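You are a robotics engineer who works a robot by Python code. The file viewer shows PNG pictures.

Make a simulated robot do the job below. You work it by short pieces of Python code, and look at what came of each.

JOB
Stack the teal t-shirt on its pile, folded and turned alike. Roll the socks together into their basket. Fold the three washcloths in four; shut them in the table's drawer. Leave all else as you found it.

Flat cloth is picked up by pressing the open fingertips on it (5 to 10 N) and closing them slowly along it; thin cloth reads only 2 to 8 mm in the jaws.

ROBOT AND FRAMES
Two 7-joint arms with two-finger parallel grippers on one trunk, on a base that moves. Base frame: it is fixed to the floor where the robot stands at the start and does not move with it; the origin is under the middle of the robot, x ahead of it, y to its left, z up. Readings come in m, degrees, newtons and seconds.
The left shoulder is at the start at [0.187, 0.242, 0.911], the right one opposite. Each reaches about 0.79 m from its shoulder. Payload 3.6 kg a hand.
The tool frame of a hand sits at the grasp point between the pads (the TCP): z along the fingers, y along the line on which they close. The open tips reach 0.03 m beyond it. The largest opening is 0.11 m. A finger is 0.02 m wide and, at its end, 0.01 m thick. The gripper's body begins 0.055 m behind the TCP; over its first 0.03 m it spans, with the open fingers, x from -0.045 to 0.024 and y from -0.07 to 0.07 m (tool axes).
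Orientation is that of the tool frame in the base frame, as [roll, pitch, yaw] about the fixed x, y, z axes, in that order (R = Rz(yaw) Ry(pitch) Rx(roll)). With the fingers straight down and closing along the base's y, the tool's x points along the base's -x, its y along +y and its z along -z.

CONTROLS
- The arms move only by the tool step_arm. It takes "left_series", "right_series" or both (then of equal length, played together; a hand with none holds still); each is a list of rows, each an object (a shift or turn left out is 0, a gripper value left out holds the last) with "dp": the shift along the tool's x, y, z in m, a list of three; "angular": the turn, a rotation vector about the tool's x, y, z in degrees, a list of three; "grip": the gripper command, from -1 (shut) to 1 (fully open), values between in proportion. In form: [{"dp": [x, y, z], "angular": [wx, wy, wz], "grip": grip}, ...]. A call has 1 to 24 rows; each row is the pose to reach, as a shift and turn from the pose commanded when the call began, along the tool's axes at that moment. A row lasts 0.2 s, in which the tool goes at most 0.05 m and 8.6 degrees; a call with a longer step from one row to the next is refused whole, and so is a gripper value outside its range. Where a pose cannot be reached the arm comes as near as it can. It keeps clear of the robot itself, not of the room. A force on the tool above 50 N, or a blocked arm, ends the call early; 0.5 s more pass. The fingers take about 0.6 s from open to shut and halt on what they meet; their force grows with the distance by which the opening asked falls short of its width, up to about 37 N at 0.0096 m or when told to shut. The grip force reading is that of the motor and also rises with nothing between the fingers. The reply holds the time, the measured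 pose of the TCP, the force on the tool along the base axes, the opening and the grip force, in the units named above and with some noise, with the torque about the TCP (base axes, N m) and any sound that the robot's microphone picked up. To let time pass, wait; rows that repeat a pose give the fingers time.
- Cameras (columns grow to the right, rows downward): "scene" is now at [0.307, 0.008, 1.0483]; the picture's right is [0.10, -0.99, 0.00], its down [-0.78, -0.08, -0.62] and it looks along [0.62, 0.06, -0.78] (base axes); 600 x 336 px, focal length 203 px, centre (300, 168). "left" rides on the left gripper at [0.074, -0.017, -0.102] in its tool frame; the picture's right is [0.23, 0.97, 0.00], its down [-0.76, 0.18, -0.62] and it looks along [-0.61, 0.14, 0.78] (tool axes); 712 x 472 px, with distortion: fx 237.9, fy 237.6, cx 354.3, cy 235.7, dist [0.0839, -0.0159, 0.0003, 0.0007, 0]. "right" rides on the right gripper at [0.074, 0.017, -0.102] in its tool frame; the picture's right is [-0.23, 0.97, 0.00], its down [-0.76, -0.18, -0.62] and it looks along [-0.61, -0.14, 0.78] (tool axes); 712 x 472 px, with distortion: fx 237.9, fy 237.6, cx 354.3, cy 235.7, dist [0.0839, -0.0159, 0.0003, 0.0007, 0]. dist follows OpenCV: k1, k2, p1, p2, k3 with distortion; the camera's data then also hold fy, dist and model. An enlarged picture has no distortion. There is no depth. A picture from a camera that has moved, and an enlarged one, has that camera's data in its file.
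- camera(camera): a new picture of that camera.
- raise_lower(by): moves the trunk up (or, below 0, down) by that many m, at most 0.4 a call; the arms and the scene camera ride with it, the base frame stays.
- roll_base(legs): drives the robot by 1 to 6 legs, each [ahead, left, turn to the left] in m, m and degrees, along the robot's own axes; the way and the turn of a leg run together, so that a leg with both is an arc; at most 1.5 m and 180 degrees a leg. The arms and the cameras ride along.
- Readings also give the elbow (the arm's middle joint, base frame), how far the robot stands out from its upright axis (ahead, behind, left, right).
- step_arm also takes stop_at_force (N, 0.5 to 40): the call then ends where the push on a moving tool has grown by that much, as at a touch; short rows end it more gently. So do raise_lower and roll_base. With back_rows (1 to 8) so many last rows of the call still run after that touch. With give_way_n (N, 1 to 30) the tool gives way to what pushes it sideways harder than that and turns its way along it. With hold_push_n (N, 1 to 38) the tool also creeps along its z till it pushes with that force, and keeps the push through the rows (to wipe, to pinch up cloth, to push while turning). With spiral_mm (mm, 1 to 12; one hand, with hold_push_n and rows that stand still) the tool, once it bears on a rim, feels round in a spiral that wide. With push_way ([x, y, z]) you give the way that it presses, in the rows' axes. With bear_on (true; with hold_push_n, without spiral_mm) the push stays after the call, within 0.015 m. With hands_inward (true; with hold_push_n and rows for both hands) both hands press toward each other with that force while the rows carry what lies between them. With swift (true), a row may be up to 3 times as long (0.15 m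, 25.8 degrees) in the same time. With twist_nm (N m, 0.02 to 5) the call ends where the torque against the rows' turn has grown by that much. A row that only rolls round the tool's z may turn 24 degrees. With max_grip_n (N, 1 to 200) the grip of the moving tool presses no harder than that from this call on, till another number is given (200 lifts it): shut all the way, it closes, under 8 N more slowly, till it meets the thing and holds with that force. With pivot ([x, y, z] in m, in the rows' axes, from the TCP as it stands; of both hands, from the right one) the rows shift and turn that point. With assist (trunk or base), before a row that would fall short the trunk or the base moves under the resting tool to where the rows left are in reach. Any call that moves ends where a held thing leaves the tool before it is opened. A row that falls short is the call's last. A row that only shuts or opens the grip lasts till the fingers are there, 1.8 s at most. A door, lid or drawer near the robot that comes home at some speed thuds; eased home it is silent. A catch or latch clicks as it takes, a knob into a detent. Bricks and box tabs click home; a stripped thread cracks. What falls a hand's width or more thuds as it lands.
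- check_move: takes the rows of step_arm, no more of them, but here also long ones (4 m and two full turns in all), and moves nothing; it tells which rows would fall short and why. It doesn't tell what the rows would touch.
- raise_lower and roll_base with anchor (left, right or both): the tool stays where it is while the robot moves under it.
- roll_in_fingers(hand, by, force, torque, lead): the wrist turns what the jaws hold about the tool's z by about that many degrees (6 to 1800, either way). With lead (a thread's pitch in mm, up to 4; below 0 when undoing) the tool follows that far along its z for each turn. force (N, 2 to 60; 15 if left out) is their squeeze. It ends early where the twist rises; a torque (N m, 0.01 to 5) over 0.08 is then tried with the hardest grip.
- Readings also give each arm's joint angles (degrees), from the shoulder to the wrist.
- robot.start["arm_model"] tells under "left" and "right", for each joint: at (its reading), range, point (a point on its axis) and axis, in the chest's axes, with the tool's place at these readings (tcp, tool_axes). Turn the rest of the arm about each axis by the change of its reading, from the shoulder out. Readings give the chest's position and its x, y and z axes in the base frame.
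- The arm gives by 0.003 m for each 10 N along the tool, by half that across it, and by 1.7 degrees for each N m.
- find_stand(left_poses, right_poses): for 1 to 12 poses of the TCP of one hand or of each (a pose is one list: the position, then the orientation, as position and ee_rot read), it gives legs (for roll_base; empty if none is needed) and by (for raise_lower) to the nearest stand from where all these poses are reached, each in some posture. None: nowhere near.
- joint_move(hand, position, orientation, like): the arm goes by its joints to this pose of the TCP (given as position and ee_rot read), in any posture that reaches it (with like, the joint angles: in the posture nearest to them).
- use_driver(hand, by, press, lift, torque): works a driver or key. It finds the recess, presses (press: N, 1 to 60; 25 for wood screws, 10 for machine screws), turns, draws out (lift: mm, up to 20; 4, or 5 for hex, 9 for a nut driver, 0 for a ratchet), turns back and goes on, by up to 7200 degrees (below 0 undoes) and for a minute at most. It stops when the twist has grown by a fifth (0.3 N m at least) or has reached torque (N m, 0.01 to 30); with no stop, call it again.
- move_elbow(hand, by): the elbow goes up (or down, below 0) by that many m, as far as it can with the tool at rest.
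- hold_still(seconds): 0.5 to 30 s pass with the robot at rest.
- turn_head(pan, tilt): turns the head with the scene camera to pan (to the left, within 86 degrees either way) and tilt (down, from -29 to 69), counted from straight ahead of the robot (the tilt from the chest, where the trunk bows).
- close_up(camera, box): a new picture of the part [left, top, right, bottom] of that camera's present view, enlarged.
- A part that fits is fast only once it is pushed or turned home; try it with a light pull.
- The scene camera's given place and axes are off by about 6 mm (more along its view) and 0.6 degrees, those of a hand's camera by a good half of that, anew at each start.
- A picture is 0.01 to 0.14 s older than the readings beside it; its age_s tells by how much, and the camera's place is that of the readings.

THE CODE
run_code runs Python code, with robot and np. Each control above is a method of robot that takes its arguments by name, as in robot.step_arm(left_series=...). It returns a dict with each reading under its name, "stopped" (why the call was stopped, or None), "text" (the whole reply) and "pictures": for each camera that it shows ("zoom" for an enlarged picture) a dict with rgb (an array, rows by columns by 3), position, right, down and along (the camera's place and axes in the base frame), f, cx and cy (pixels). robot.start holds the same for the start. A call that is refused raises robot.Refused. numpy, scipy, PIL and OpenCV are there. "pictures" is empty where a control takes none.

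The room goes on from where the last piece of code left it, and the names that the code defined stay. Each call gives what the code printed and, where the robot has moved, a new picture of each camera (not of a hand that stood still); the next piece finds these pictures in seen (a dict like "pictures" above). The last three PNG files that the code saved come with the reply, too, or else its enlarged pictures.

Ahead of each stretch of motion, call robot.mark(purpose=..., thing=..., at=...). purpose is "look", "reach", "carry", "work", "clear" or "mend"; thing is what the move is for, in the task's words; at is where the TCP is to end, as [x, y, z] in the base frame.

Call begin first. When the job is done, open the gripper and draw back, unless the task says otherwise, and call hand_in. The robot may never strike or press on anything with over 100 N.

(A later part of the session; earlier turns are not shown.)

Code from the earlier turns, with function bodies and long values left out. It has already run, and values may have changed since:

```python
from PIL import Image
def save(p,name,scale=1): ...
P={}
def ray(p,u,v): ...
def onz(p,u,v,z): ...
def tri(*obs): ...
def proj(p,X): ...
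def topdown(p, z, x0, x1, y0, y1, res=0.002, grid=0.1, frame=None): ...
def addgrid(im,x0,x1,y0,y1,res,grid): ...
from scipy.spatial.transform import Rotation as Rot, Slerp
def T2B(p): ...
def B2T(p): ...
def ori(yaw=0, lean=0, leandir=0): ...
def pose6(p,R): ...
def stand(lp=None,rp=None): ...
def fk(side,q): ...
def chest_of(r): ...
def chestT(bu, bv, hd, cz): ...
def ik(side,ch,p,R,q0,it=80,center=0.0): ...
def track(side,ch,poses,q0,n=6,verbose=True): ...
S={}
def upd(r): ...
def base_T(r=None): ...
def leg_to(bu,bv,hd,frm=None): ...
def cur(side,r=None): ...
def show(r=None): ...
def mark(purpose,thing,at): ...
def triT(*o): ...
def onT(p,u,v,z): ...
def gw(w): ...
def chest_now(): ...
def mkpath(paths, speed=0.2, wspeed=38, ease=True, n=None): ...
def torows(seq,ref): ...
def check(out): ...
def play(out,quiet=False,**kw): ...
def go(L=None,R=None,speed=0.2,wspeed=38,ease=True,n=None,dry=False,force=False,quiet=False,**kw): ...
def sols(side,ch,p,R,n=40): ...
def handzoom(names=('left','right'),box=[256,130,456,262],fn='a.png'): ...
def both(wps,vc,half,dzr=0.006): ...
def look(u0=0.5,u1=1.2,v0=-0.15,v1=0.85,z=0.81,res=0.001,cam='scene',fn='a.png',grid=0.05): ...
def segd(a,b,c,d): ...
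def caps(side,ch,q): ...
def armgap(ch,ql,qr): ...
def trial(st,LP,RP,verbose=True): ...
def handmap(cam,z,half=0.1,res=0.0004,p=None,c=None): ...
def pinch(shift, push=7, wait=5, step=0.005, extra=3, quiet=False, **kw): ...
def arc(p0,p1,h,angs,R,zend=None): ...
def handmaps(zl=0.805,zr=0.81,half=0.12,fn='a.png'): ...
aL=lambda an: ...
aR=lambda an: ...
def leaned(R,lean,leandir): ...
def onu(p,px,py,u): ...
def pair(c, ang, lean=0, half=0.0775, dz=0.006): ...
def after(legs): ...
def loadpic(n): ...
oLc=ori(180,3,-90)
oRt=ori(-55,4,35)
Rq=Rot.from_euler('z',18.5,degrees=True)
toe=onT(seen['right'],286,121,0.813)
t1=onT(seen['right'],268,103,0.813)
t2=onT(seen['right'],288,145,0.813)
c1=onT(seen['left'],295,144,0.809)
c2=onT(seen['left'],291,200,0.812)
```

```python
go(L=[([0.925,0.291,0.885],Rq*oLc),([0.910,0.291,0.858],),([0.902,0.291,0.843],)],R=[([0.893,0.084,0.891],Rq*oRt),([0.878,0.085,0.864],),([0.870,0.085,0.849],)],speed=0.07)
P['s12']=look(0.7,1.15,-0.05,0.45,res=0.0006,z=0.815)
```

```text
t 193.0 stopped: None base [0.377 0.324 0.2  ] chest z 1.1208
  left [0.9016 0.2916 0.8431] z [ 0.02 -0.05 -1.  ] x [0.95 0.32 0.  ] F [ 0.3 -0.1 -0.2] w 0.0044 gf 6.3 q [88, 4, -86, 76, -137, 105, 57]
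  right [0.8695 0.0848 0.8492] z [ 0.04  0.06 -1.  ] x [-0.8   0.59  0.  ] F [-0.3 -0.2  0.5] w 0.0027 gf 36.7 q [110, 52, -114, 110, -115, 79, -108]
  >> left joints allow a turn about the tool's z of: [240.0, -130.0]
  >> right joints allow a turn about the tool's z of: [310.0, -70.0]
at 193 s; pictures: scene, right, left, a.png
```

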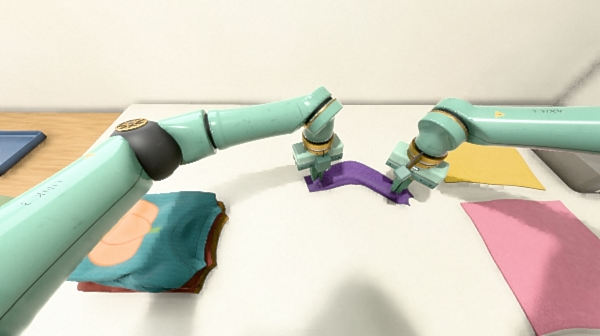

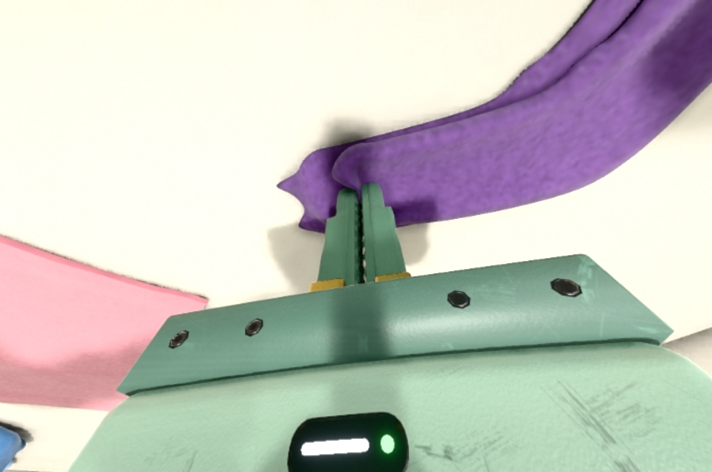

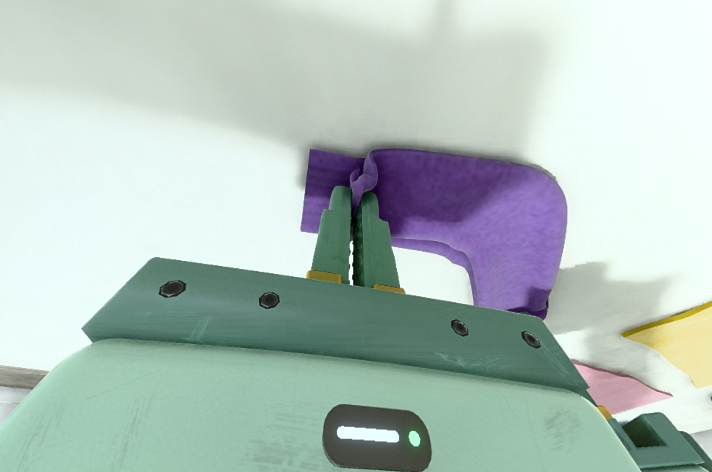

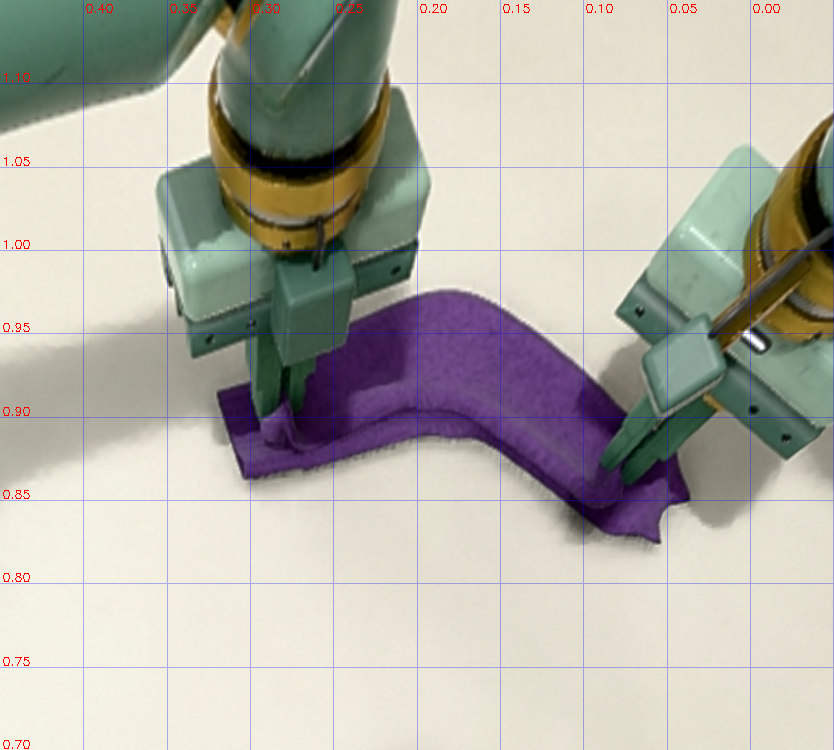

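```python
mark('clear','socks',[0.855,0.07,0.89])
go(L=[([0.896,0.2916,0.843],),([0.896,0.2916,0.845],None,0.03),([0.893,0.305,0.862],None,0.035),([0.89,0.33,0.90],),([0.88,0.40,0.95],ori(190))],
   R=[([0.865,0.086,0.849],),([0.865,0.086,0.851],None,0.03),([0.857,0.075,0.866],None,0.04),([0.856,0.072,0.885],None,0.05),([0.856,0.072,0.89],)],speed=0.1)
Image.fromarray(handmap('right',0.818,0.12,0.0003)).save('b.png')
P['s12']=look(0.7,1.15,-0.05,0.45,res=0.0006,z=0.815)
```

```text
t 195.5 stopped: None base [0.377 0.324 0.2  ] chest z 1.1203
  left [0.8808 0.4001 0.95  ] z [ 0. -0. -1.] x [ 0.98  0.17 -0.  ] F [ 0.1 -0.4 -0.3] w 0.0347 gf 0.0 q [101, 23, -84, 98, -130, 118, 44]
  right [0.8563 0.0727 0.8893] z [ 0.04  0.06 -1.  ] x [-0.8   0.59  0.  ] F [-0.3 -0.3  0.4] w 0.0496 gf 0.0 q [116, 56, -114, 115, -113, 84, -111]
  >> left joints allow a turn about the tool's z of: [220.0, -150.0]
  >> right joints allow a turn about the tool's z of: [310.0, -60.0]
at 195 s; pictures: scene, right, left, b.png, a.png
```

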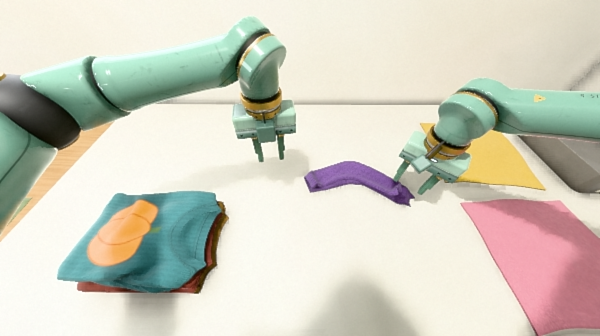

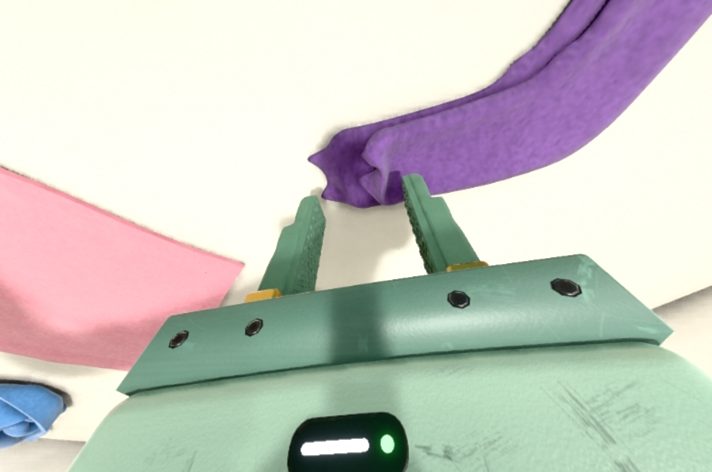

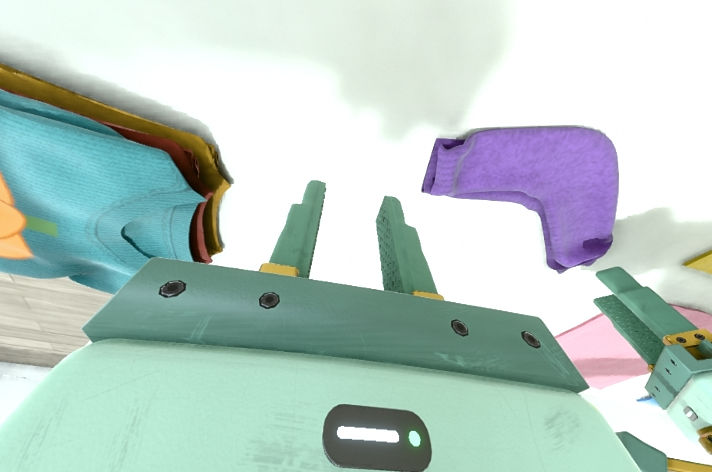

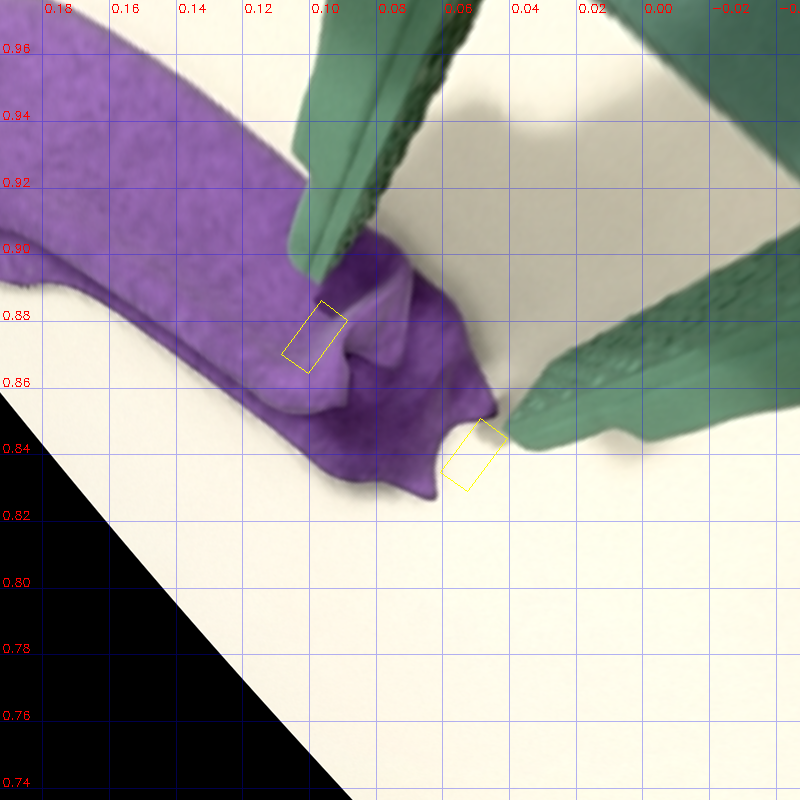

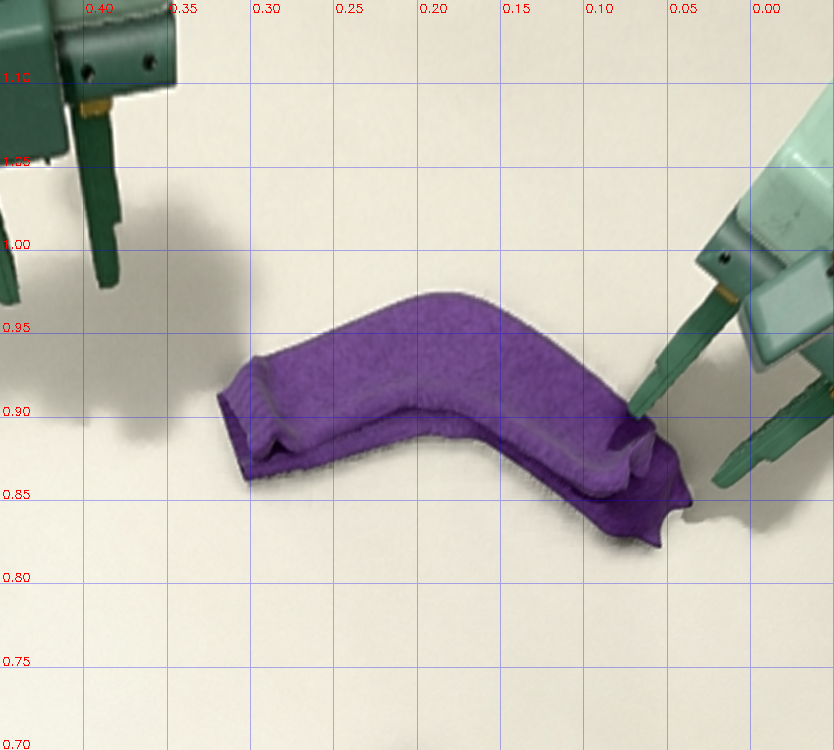

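```python
def rollori(head,lean,flip=False):
    # closing along 'head'; lean>0: hand tipped forward (fingers point back toward the toes)
    return leaned(ori(head-90+(180 if flip else 0)),-lean,head)
def hd(a): return np.array([np.cos(np.radians(a)),np.sin(np.radians(a)),0])
def tcp_for(tip,R,back=0.03): return np.array(tip,float)-R.apply([0,0,back])
for lean in(35,45,55):
    R_=rollori(54,lean); print(lean,end=' ')
    go(R=[([0.872,0.094,0.84],rollori(54,0)),(tcp_for([0.885,0.112,0.83],R_),R_)],dry=True)
for st in [(0.38,0.13,0,1.12),(0.38,0.08,-10,1.12)]:
    ch=chestT(*st); print(st)
    q=S['r']['left_joint angles']
    seq=[]
    for tip,h in(([0.87,0.09,0.82],54),([0.9,0.13,0.82],60),([0.93,0.18,0.82],85),([0.91,0.25,0.82],105)):
        for lean in(-45,55):
            R_=rollori(h,lean,True); seq.append((tcp_for(tip,R_),R_))
    track('left',ch,seq,q)
```

```text
35 rows 8 check: every row is in reach
45 rows 9 check: every row is in reach
55 rows 10 check: every row is in reach
(0.38, 0.13, 0, 1.12)
left [0.86 0.07 0.84] err 0.011 [ 100.  -19. -114.   74. -157.  131.   11.] elb [0.76 0.24 1.09]
left [0.88 0.11 0.84] err 0.000 [ 81.  15. -84.  62. -79.  90. -28.] elb [0.76 0.42 1.  ]
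left [0.89 0.11 0.84] err 0.000 [ 107.  -21. -126.   68. -135.  117.   19.] elb [0.76 0.24 1.12]
left [0.91 0.15 0.84] err 0.000 [ 80.  20. -83.  61. -78.  89. -29.] elb [0.76 0.45 1.01]
left [0.93 0.16 0.84] err 0.000 [ 101.  -21. -129.   45. -131.  127.   13.] elb [0.76 0.24 1.09]
left [0.93 0.2  0.84] err 0.000 [ 73.  36. -75.  79. -78.  66.  -1.] elb [0.72 0.53 0.99]
left [0.92 0.23 0.84] err 0.000 [ 104.  -10. -130.   53. -123.  129.   25.] elb [0.78 0.29 1.11]
left [0.9  0.27 0.84] err 0.000 [ 68.  54. -76. 101. -81.  42.  26.] elb [0.65 0.61 1.01]
(0.38, 0.08, -10, 1.12)
left [0.86 0.07 0.84] err 0.000 [ 115.   -8. -130.   95. -129.  111.   38.] elb [0.8  0.18 1.16]
left [0.88 0.11 0.84] err 0.000 [ 77.  40. -82.  81. -75.  84. -25.] elb [0.78 0.44 1.01]
left [0.89 0.11 0.84] err 0.000 [ 114.   -2. -131.   93. -130.  111.   36.] elb [0.82 0.22 1.16]
left [0.91 0.15 0.84] err 0.000 [ 77.  45. -81.  78. -74.  85. -27.] elb [0.77 0.46 1.02]
left [0.93 0.16 0.84] err 0.000 [ 110.    4. -131.   77. -125.  119.   33.] elb [0.82 0.25 1.14]
left [0.93 0.2  0.84] err 0.000 [ 68.  59. -73.  90. -69.  63.  -6.] elb [0.72 0.52 1.02]
left [0.92 0.23 0.84] err 0.000 [ 110.   15. -130.   80. -122.  123.   41.] elb [0.83 0.31 1.14]
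left [0.9  0.27 0.84] err 0.000 [ 61.  77. -74. 107. -59.  38.   7.] elb [0.65 0.58 1.06]
at 195 s; pictures: scene
```

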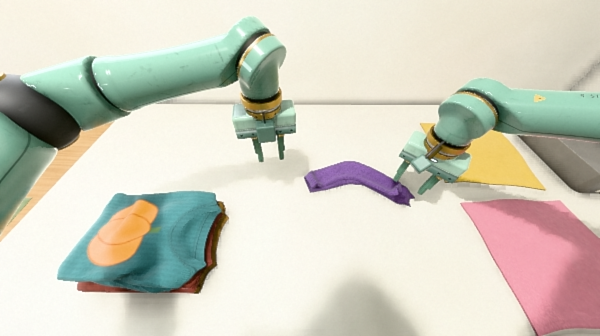

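```python
R_=rollori(54,-4)
mark('reach','socks',[0.864,0.076,0.84])
go(R=[(tcp_for([0.864,0.077,0.845],R_),R_,0.056),(tcp_for([0.864,0.077,0.821],R_),R_)],speed=0.07,quiet=True)
mark('work','socks',[0.90,0.13,0.85])
pinch({'right':hd(54)*0.022},wait=6,push=6)
handzoom(('right',))
z=robot.close_up(camera='scene',box=[360,150,460,215])['pictures']['zoom']; save(z,'b.png',1.5)
```

```text
t 200.5 stopped: None base [0.377 0.324 0.2  ] chest z 1.1203
  left [0.8801 0.4    0.9506] z [ 0. -0. -1.] x [0.98 0.18 0.  ] F [-0.  -0.3 -0.2] w 0.0347 gf 0.3 q [101, 23, -84, 98, -130, 118, 44]
  right [0.8759 0.0932 0.8396] z [ 0.04  0.06 -1.  ] x [-0.81  0.59 -0.  ] F [-1.6 -0.9  4.9] w 0.0068 gf 14.1 q [108, 50, -114, 108, -115, 79, -108]
  >> right joints allow a turn about the tool's z of: [310.0, -70.0]
at 201 s; pictures: scene, right, a.png, b.png
```

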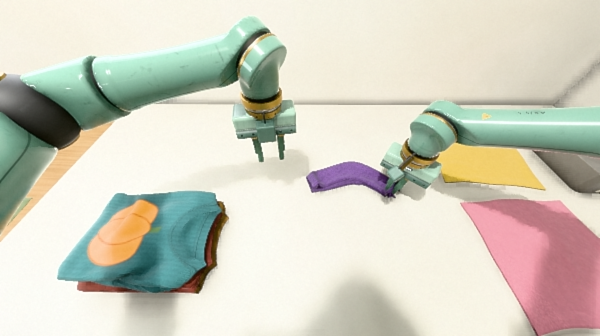

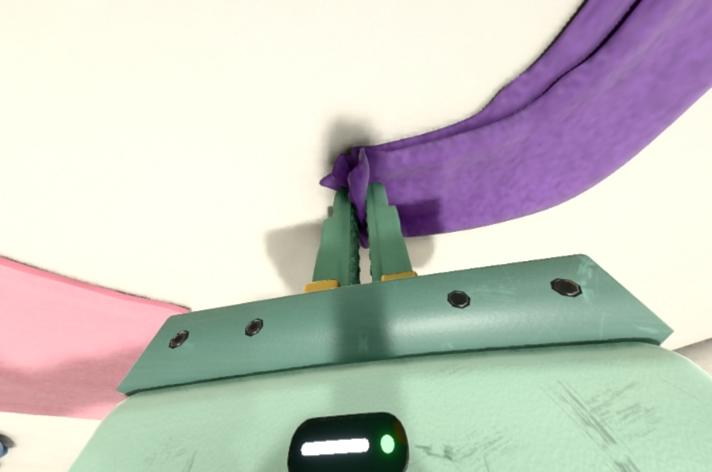

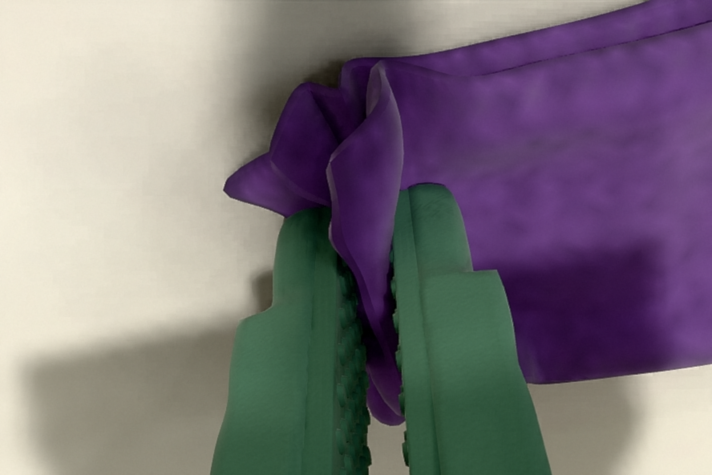

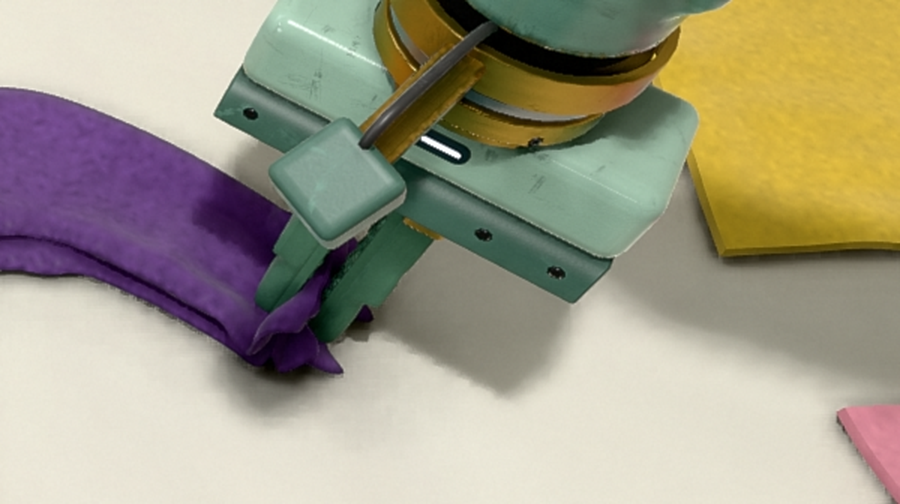

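```python
def tip(side='right'):
    p,R=cur(side); return p+R.apply([0,0,0.03])
t0=tip(); print(t0)
W=[]
for d,h,l in((0.003,0.016,12),(0.017,0.026,32),(0.032,0.022,48)):
    R_=rollori(54,l); W.append((tcp_for(t0+hd(54)*d+[0,0,h],R_),R_))
go(R=W,speed=0.08,wspeed=30)
handzoom(('right',))
z=robot.close_up(camera='scene',box=[330,145,430,210])['pictures']['zoom']; save(z,'b.png',1.5)
```

```text
[0.87719866 0.09484816 0.80967312]
t 202.9 stopped: None base [0.377 0.324 0.2  ] chest z 1.1207
  left [0.8804 0.4001 0.9506] z [ 0. -0. -1.] x [0.98 0.18 0.  ] F [-0.2  0.1 -0.1] w 0.0347 gf 0.0 q [101, 23, -84, 98, -130, 118, 44]
  right [0.9093 0.1398 0.8501] z [-0.44 -0.6  -0.67] x [-0.81  0.59  0.01] F [-0.2  0.5  0. ] w 0.0063 gf 12.0 q [106, 1, -135, 55, -114, 132, -149]
  >> right joints allow a turn about the tool's z of: [340.0, -20.0]
at 203 s; pictures: scene, right, a.png, b.png
```

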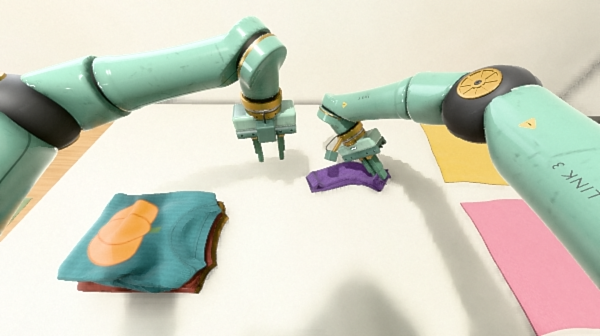

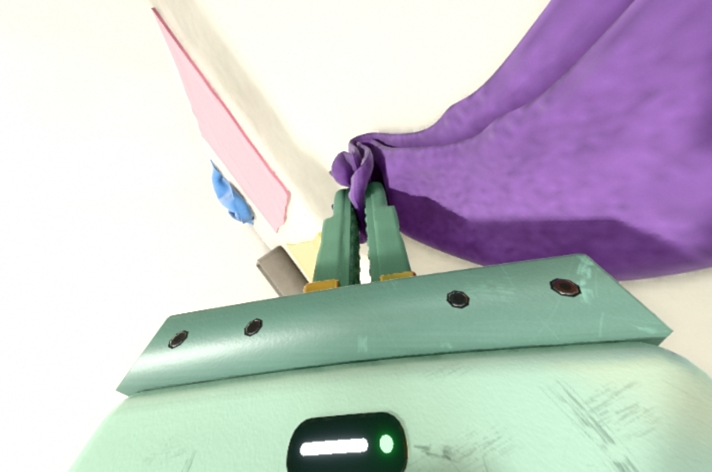

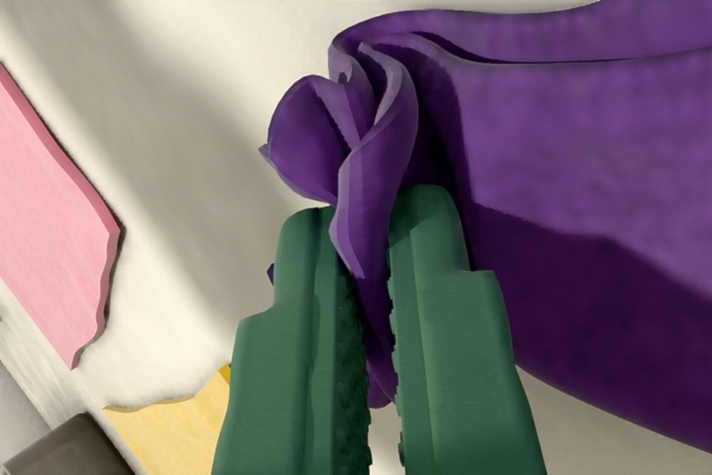

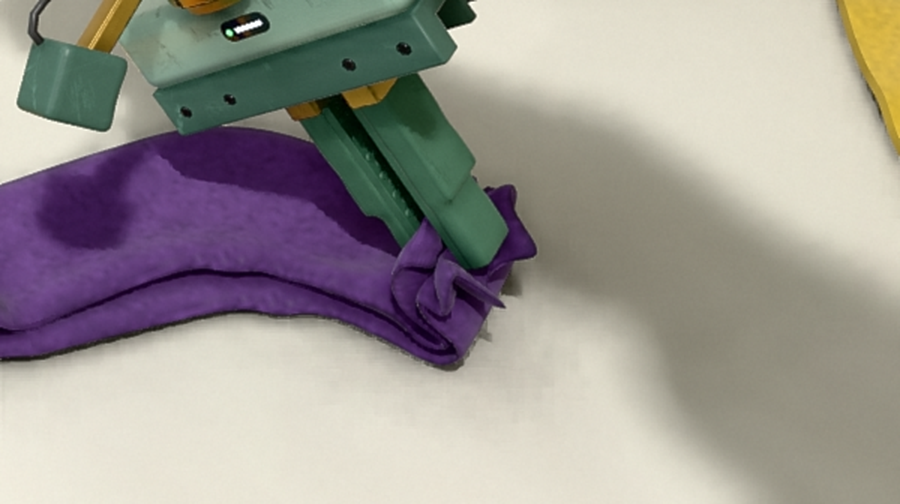

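```python
p,R_=cur('right')
go(R=[(p+[0,0,0.002],R_,0.017),(p+hd(54)*0.022+[0,0,0.001],R_),(p+hd(54)*0.04+[0,0,0.006],rollori(54,42)),(p+hd(54)*0.03+[0,0,0.04],rollori(54,20),0.04),([0.885,0.10,0.905],rollori(54,-5),0.065)],speed=0.08)
handzoom(('right',),box=[236,90,476,250])
z=robot.close_up(camera='scene',box=[330,145,430,210])['pictures']['zoom']; save(z,'b.png',1.5)
Image.fromarray(handmap('right',0.82,0.12,0.0003)).save('c.png')
```

```text
t 205.9 stopped: None base [0.377 0.324 0.2  ] chest z 1.1206
  left [0.8806 0.4001 0.9504] z [ 0. -0. -1.] x [0.98 0.18 0.  ] F [-0.1  0.  -0.2] w 0.0347 gf 0.1 q [101, 23, -84, 98, -130, 118, 44]
  right [0.8851 0.0996 0.9052] z [ 0.05  0.07 -1.  ] x [-0.81  0.58 -0.  ] F [-0.3 -0.2  0.3] w 0.0653 gf 0.0 q [109, 51, -103, 109, -116, 91, -114]
  >> right joints allow a turn about the tool's z of: [310.0, -60.0]
at 206 s; pictures: scene, right, a.png, b.png, c.png
```

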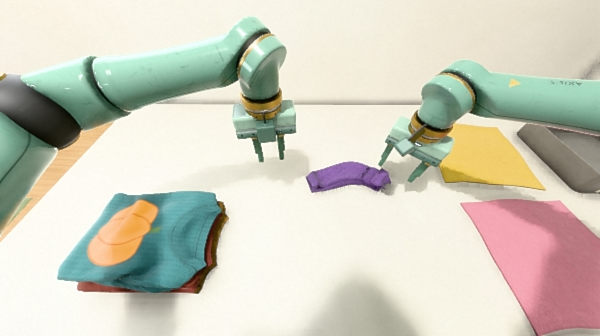

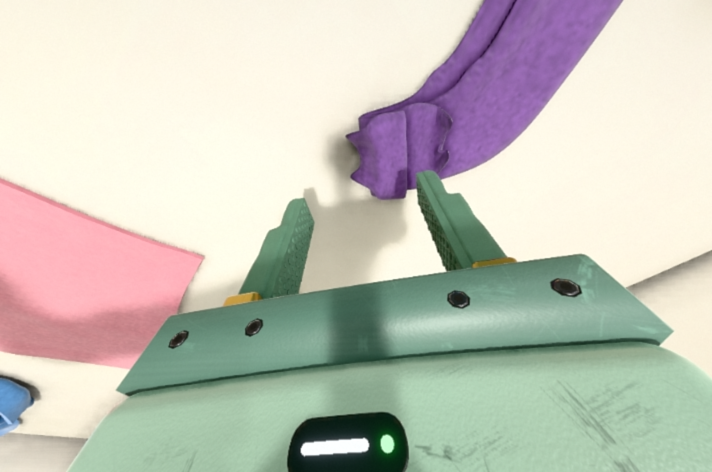

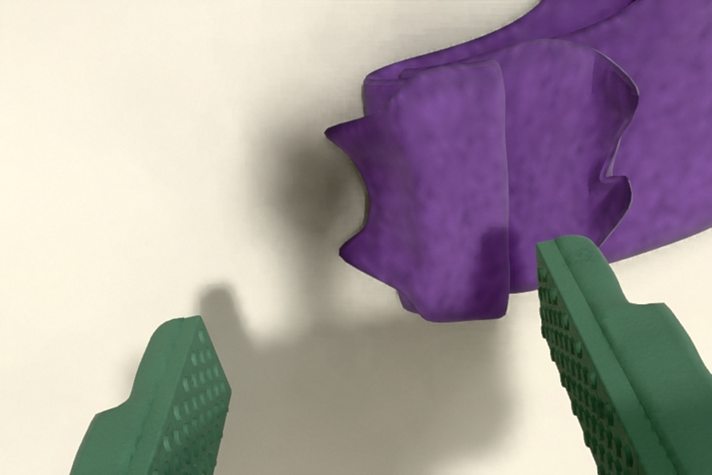

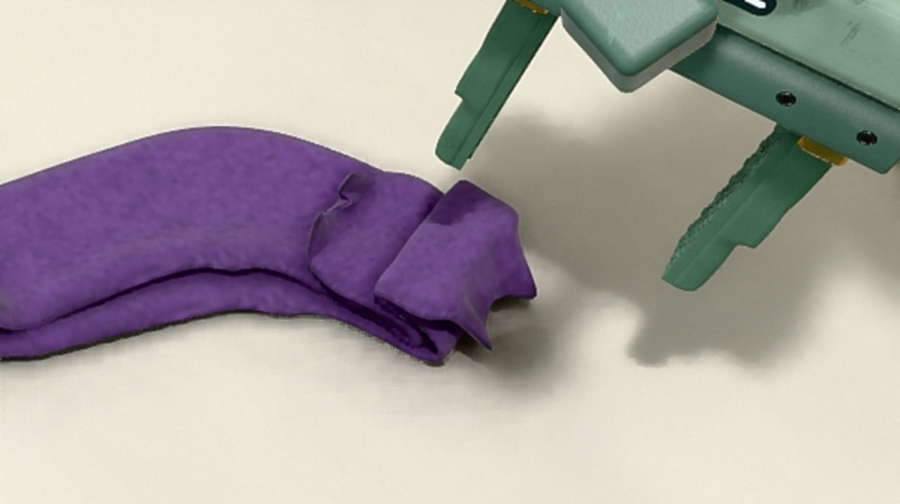

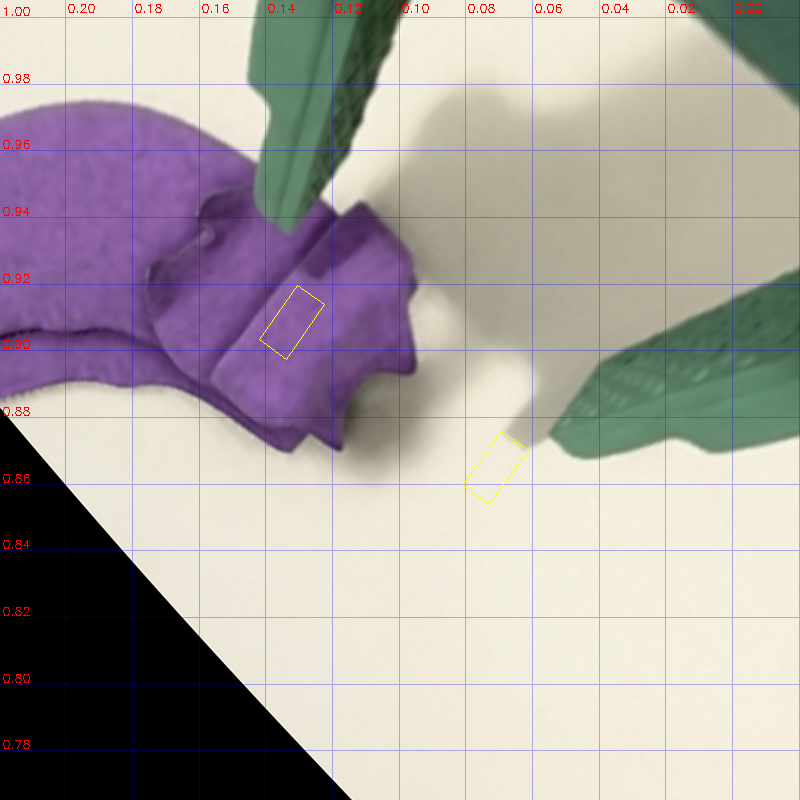

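```python
zr=robot.close_up(camera='right',box=[236,90,476,250])['pictures']['zoom']
for n,a,b in(('spike near',(491,348),(326,131)),('spike far',(536,295),(340,253)),('crease near',(378,292),(497,63)),('crease far',(461,181),(506,316)),('fold near',(437,360),(366,78)),('top toe near',(312,240),(634,88)),('top toe far',(352,176),(630,185))):
    print(n,triT((z,a[0]/1.5,a[1]/1.5),(zr,*b)))
zl=robot.close_up(camera='left',box=[500,150,680,300])['pictures']['zoom']; save(zl,'a.png',1.3)
```

```text
spike near (array([0.8654, 0.1151, 0.8284]), [0.0052, 0.0052])
spike far (array([0.8896, 0.0924, 0.8247]), [0.0053, 0.0053])
crease near (array([0.8799, 0.152 , 0.8425]), [0.0055, 0.0055])
crease far (array([0.9227, 0.1153, 0.8492]), [0.0054, 0.0054])
fold near (array([0.8666, 0.1295, 0.8198]), [0.0049, 0.0049])
top toe near (array([0.9044, 0.1686, 0.8425]), [0.0072, 0.0072])
top toe far (array([0.9137, 0.1561, 0.8611]), [0.0039, 0.0039])
at 206 s; pictures: a.png
```

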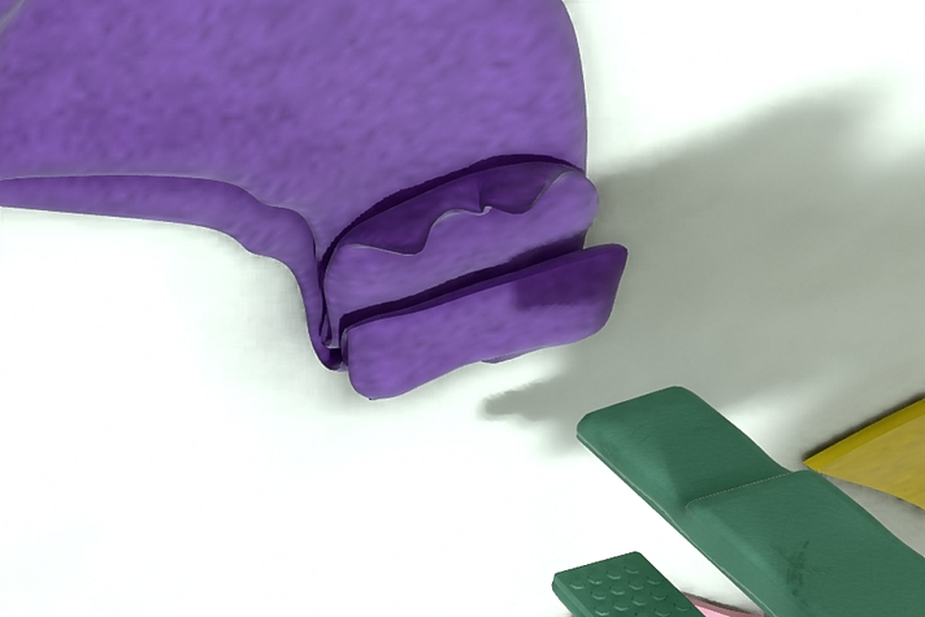

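```python
R_=rollori(55,-6)
go(R=[(tcp_for([0.892,0.119,0.856],R_),R_,0.06)],speed=0.08,quiet=True)
r=go(R=[(tcp_for([0.892,0.119,0.805],R_),R_)],speed=0.025,ease=False,stop_at_force=3)
print(tip())
handzoom(('right',),box=[256,110,456,242])
z=robot.close_up(camera='scene',box=[335,145,425,205])['pictures']['zoom']; save(z,'b.png',1.5)
```

```text
t 209.7 stopped: stopped in row 11 (right hand): the force on the tool changed by as much as was asked; the commanded pose now lies on the row's line, as far along as the tool got base [0.377 0.324 0.2  ] chest z 1.1207
  left [0.8801 0.4    0.9507] z [ 0. -0. -1.] x [0.98 0.18 0.  ] F [-0.1  0.  -0.1] w 0.0347 gf 0.0 q [101, 23, -84, 98, -130, 118, 44]
  right [0.8895 0.1171 0.8406] z [ 0.06  0.08 -0.99] x [-0.82  0.58  0.  ] F [-0.3 -0.2  1.6] w 0.0614 gf 0.0 q [100, 47, -104, 106, -120, 83, -109]
  >> right joints allow a turn about the tool's z of: [310.0, -70.0]
  >> stopped in row 11 (right hand): the force on the tool changed by as much as was asked; the commanded pose now lies on the row's line, as far along as the tool got
[0.8913224  0.11963336 0.81075892]
at 210 s; pictures: scene, right, a.png, b.png
```

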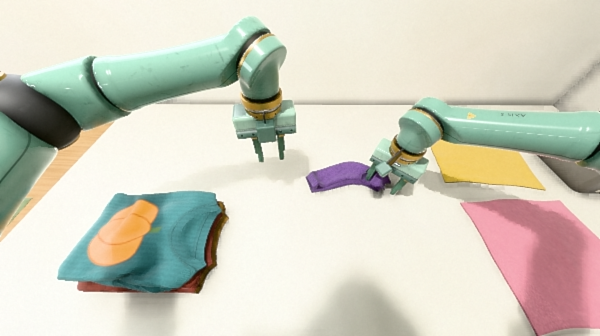

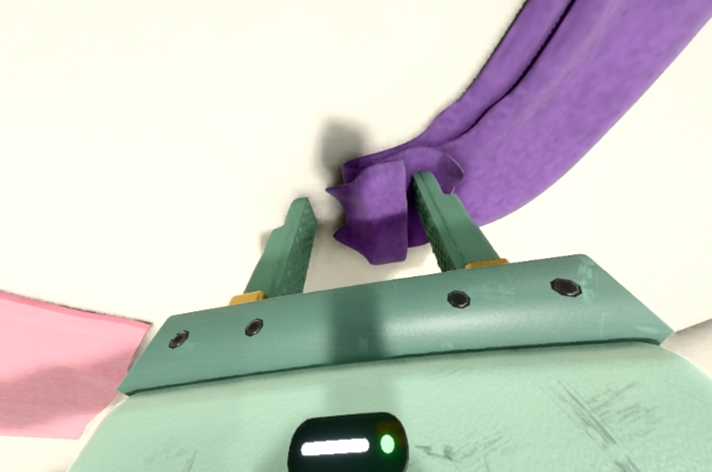

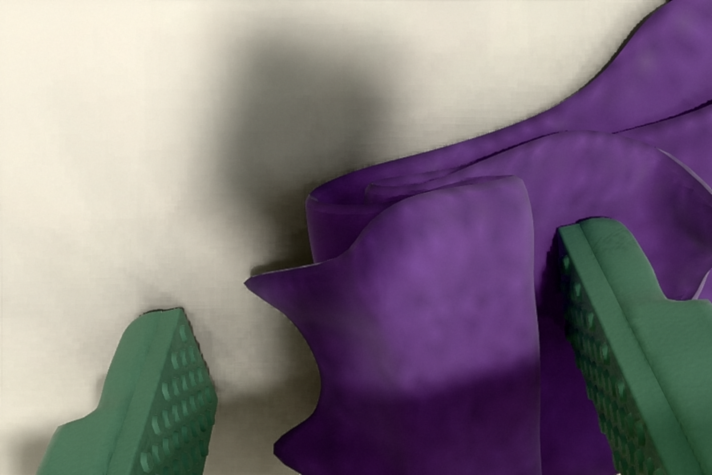

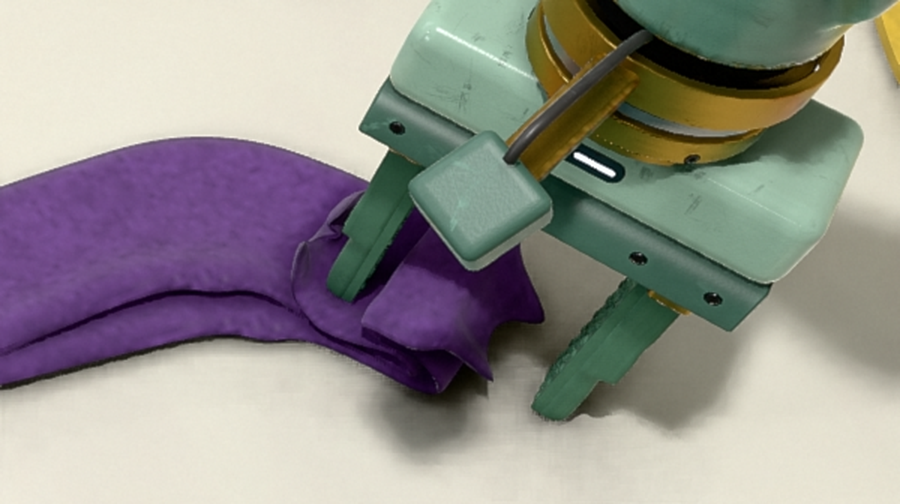

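```python
def frontpose(F,head,lean,w,flip=False):
    R=rollori(head,lean,flip); y=R.apply([0,-1 if flip else 1,0])
    tipc=np.array(F)+[0,0,0.007*max(0,np.sin(np.radians(lean)))]-y*w/2
    return tcp_for(tipc,R),R
p,R_=cur('right'); F=p+R_.apply([0,0.0307,0.03]); print(F); F[2]=0.8128
seq=[]
for w,l in((0.055,-5),(0.049,-5),(0.043,-5),(0.038,-3),(0.034,2),(0.030,9),(0.027,16),(0.024,22),(0.021,27),(0.021,27)):
    pp,RR=frontpose(F,55,l,w); seq.append((pp,RR,gw(w)))
play({'right':seq})
handzoom(('right',),box=[256,110,456,242])
z=robot.close_up(camera='scene',box=[335,145,425,205])['pictures']['zoom']; save(z,'b.png',1.5)
```

```text
[0.90896865 0.14455607 0.81391465]
t 212.6 stopped: None base [0.377 0.324 0.2  ] chest z 1.1207
  left [0.8803 0.4003 0.9506] z [ 0. -0. -1.] x [0.98 0.18 0.  ] F [ 0.   0.  -0.1] w 0.0347 gf 0.1 q [101, 23, -84, 98, -130, 118, 44]
  right [0.9113 0.1478 0.8472] z [-0.26 -0.37 -0.89] x [-0.82  0.57  0.  ] F [-0.4  0.7  2.8] w 0.0207 gf 0.1 q [108, 17, -119, 76, -114, 112, -128]
  >> right joints allow a turn about the tool's z of: [320.0, -40.0]
at 213 s; pictures: scene, right, a.png, b.png
```

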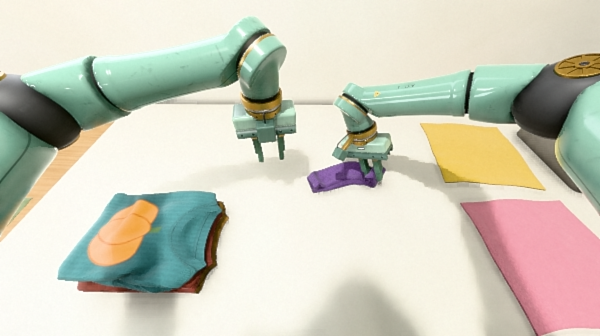

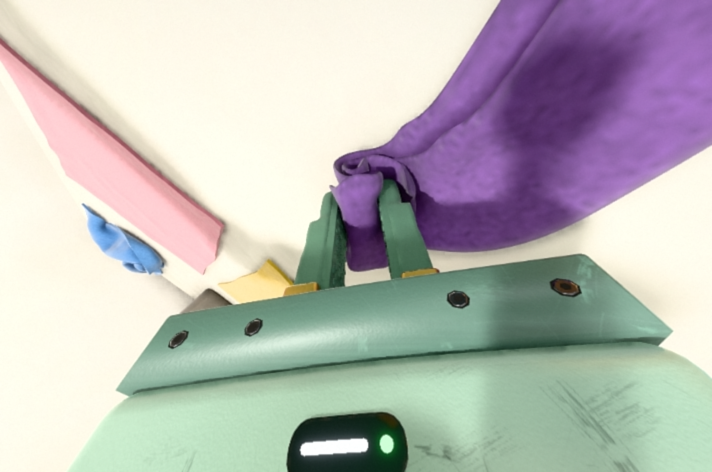

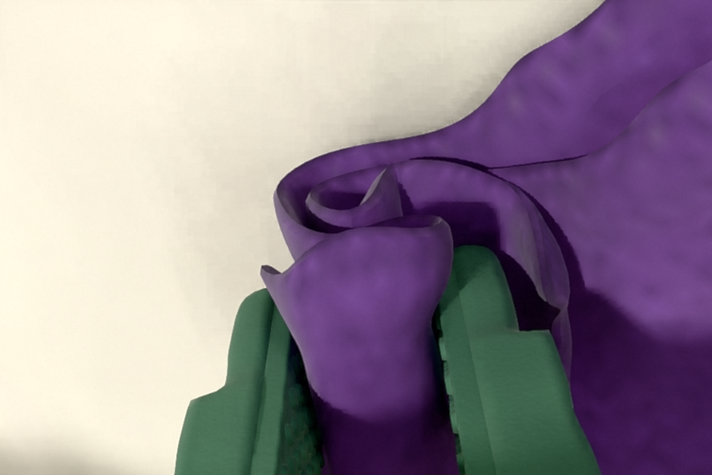

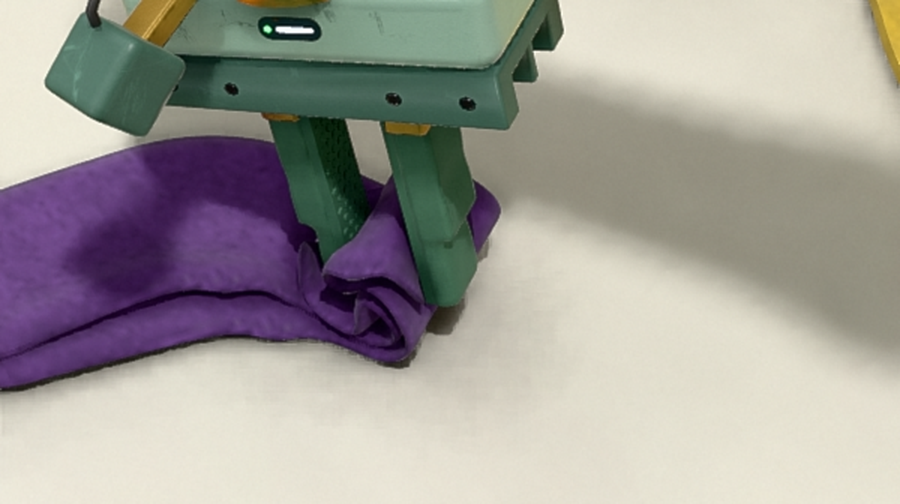

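```python
seq=[]
for w,l,g in((0.016,27,0.016),(0.012,27,0.0),(0.012,27,0.0),(0.012,27,0.0)):
    pp,RR=frontpose(F,55,l,w); seq.append((pp,RR,gw(g)))
play({'right':seq})
t0=tip(); print(t0)
W=[]
for pos,h,l in(([0.910,0.148,0.832],62,35),([0.917,0.163,0.837],74,44),([0.921,0.177,0.832],84,48)):
    R_=rollori(h,l); W.append((tcp_for(pos,R_),R_))
go(R=W,speed=0.08,wspeed=30)
handzoom(('right',),box=[256,110,456,242])
z=robot.close_up(camera='scene',box=[300,145,390,205])['pictures']['zoom']; save(z,'b.png',1.5)
```

```text
t 213.5 stopped: None base [0.377 0.324 0.2  ] chest z 1.1207
  left [0.8805 0.3999 0.9506] z [ 0. -0. -1.] x [0.98 0.18 0.  ] F [-0.  -0.3 -0.1] w 0.0347 gf 0.1 q [101, 23, -84, 98, -130, 118, 44]
  right [0.9139 0.1509 0.845 ] z [-0.26 -0.37 -0.89] x [-0.82  0.58  0.  ] F [-0.4  0.2  1. ] w 0.0061 gf 16.6 q [107, 16, -119, 74, -114, 113, -128]
  >> right joints allow a turn about the tool's z of: [320.0, -40.0]
[0.90602268 0.13976459 0.81829362]
rows 8 check: right hand would fall short: row 8 (row 8: the arm would meet the other arm; short by 0.005 m and 3.0 degrees; the last pose is in reach with the trunk moved by -0.15 m; with assist the robot looks for a place from which the rows are in reach)
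Traceback (most recent call last):
  File "code78", line 10, in <module>
    go(R=W,speed=0.08,wspeed=30)
    ~~^^^^^^^^^^^^^^^^^^^^^^^^^^
  File "code15", line 56, in go
    if not ok and not force: raise RuntimeError('not in reach')
                             ^^^^^^^^^^^^^^^^^^^^^^^^^^^^^^^^^^
RuntimeError: not in reach
at 214 s; pictures: scene, right
```

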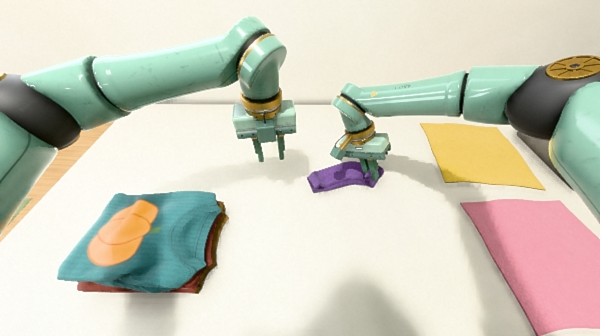

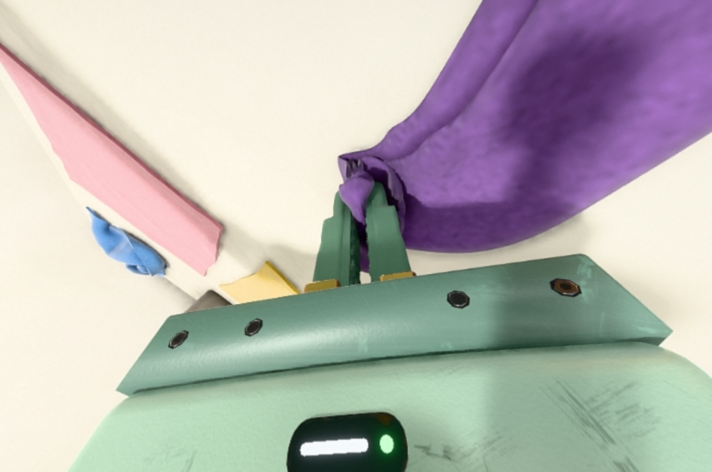

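```python
handzoom(('right',),box=[296,130,426,216])
z=robot.close_up(camera='scene',box=[345,155,405,195])['pictures']['zoom']; save(z,'b.png',1.5)
zl=robot.close_up(camera='left',box=[520,150,680,290])['pictures']['zoom']; save(zl,'c.png',1.3)
```

```text
at 214 s; pictures: a.png, b.png, c.png
```

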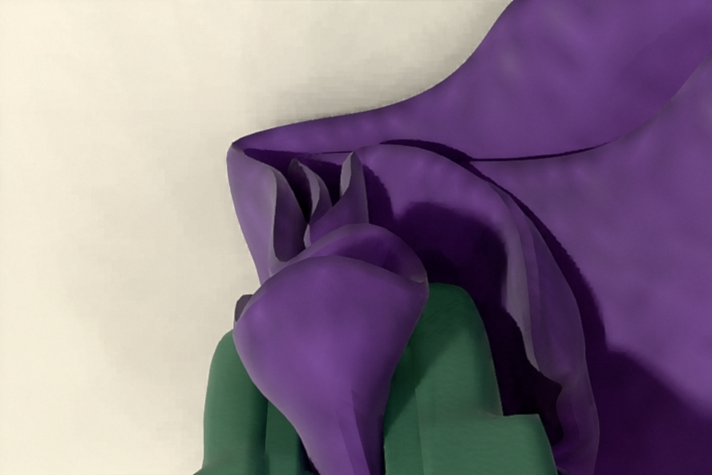

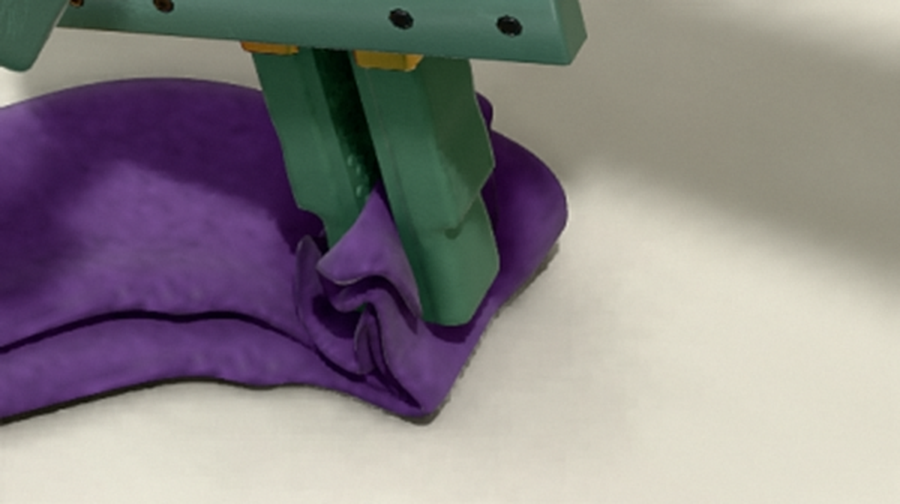

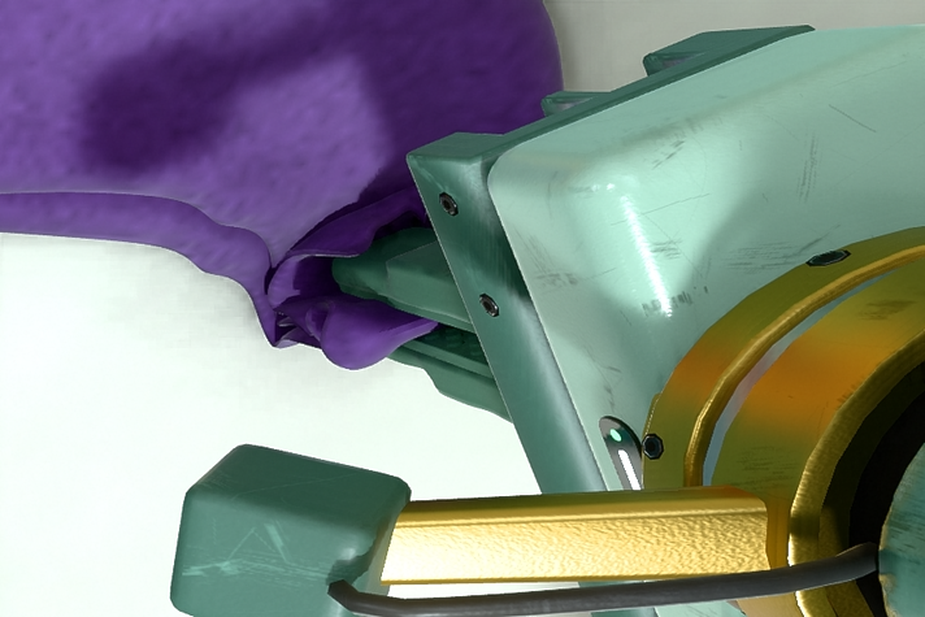

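```python
W=[]
for pos,h,l in(([0.909,0.146,0.834],61,33),([0.915,0.160,0.839],72,42),([0.919,0.174,0.831],82,48)):
    R_=rollori(h,l); W.append((tcp_for(pos,R_),R_))
go(R=W,L=[([0.87,0.45,0.96],),([0.86,0.52,0.975],),([0.85,0.58,0.99],ori(180))],speed=0.12,wspeed=25)
handzoom(('right',),box=[276,120,446,232])
z=robot.close_up(camera='scene',box=[315,150,390,200])['pictures']['zoom']; save(z,'b.png',1.5)
```

```text
t 216.3 stopped: None base [0.377 0.324 0.2  ] chest z 1.1207
  left [0.8498 0.5805 0.99  ] z [ 0. -0. -1.] x [1.   0.01 0.  ] F [ 0.1 -0.3 -0.4] w 0.0347 gf 0.0 q [109, 55, -86, 113, -124, 120, 18]
  right [0.9216 0.1962 0.8513] z [-0.1  -0.74 -0.67] x [-0.99  0.14 -0.  ] F [-0.1  0.3 -0.2] w 0.006 gf 15.5 q [109, -8, -136, 62, -118, 122, -154]
  >> left joints allow a turn about the tool's z of: [190.0, -180.0]
  >> right joints allow a turn about the tool's z of: [340.0, -20.0]
at 217 s; pictures: scene, right, left, a.png, b.png
```

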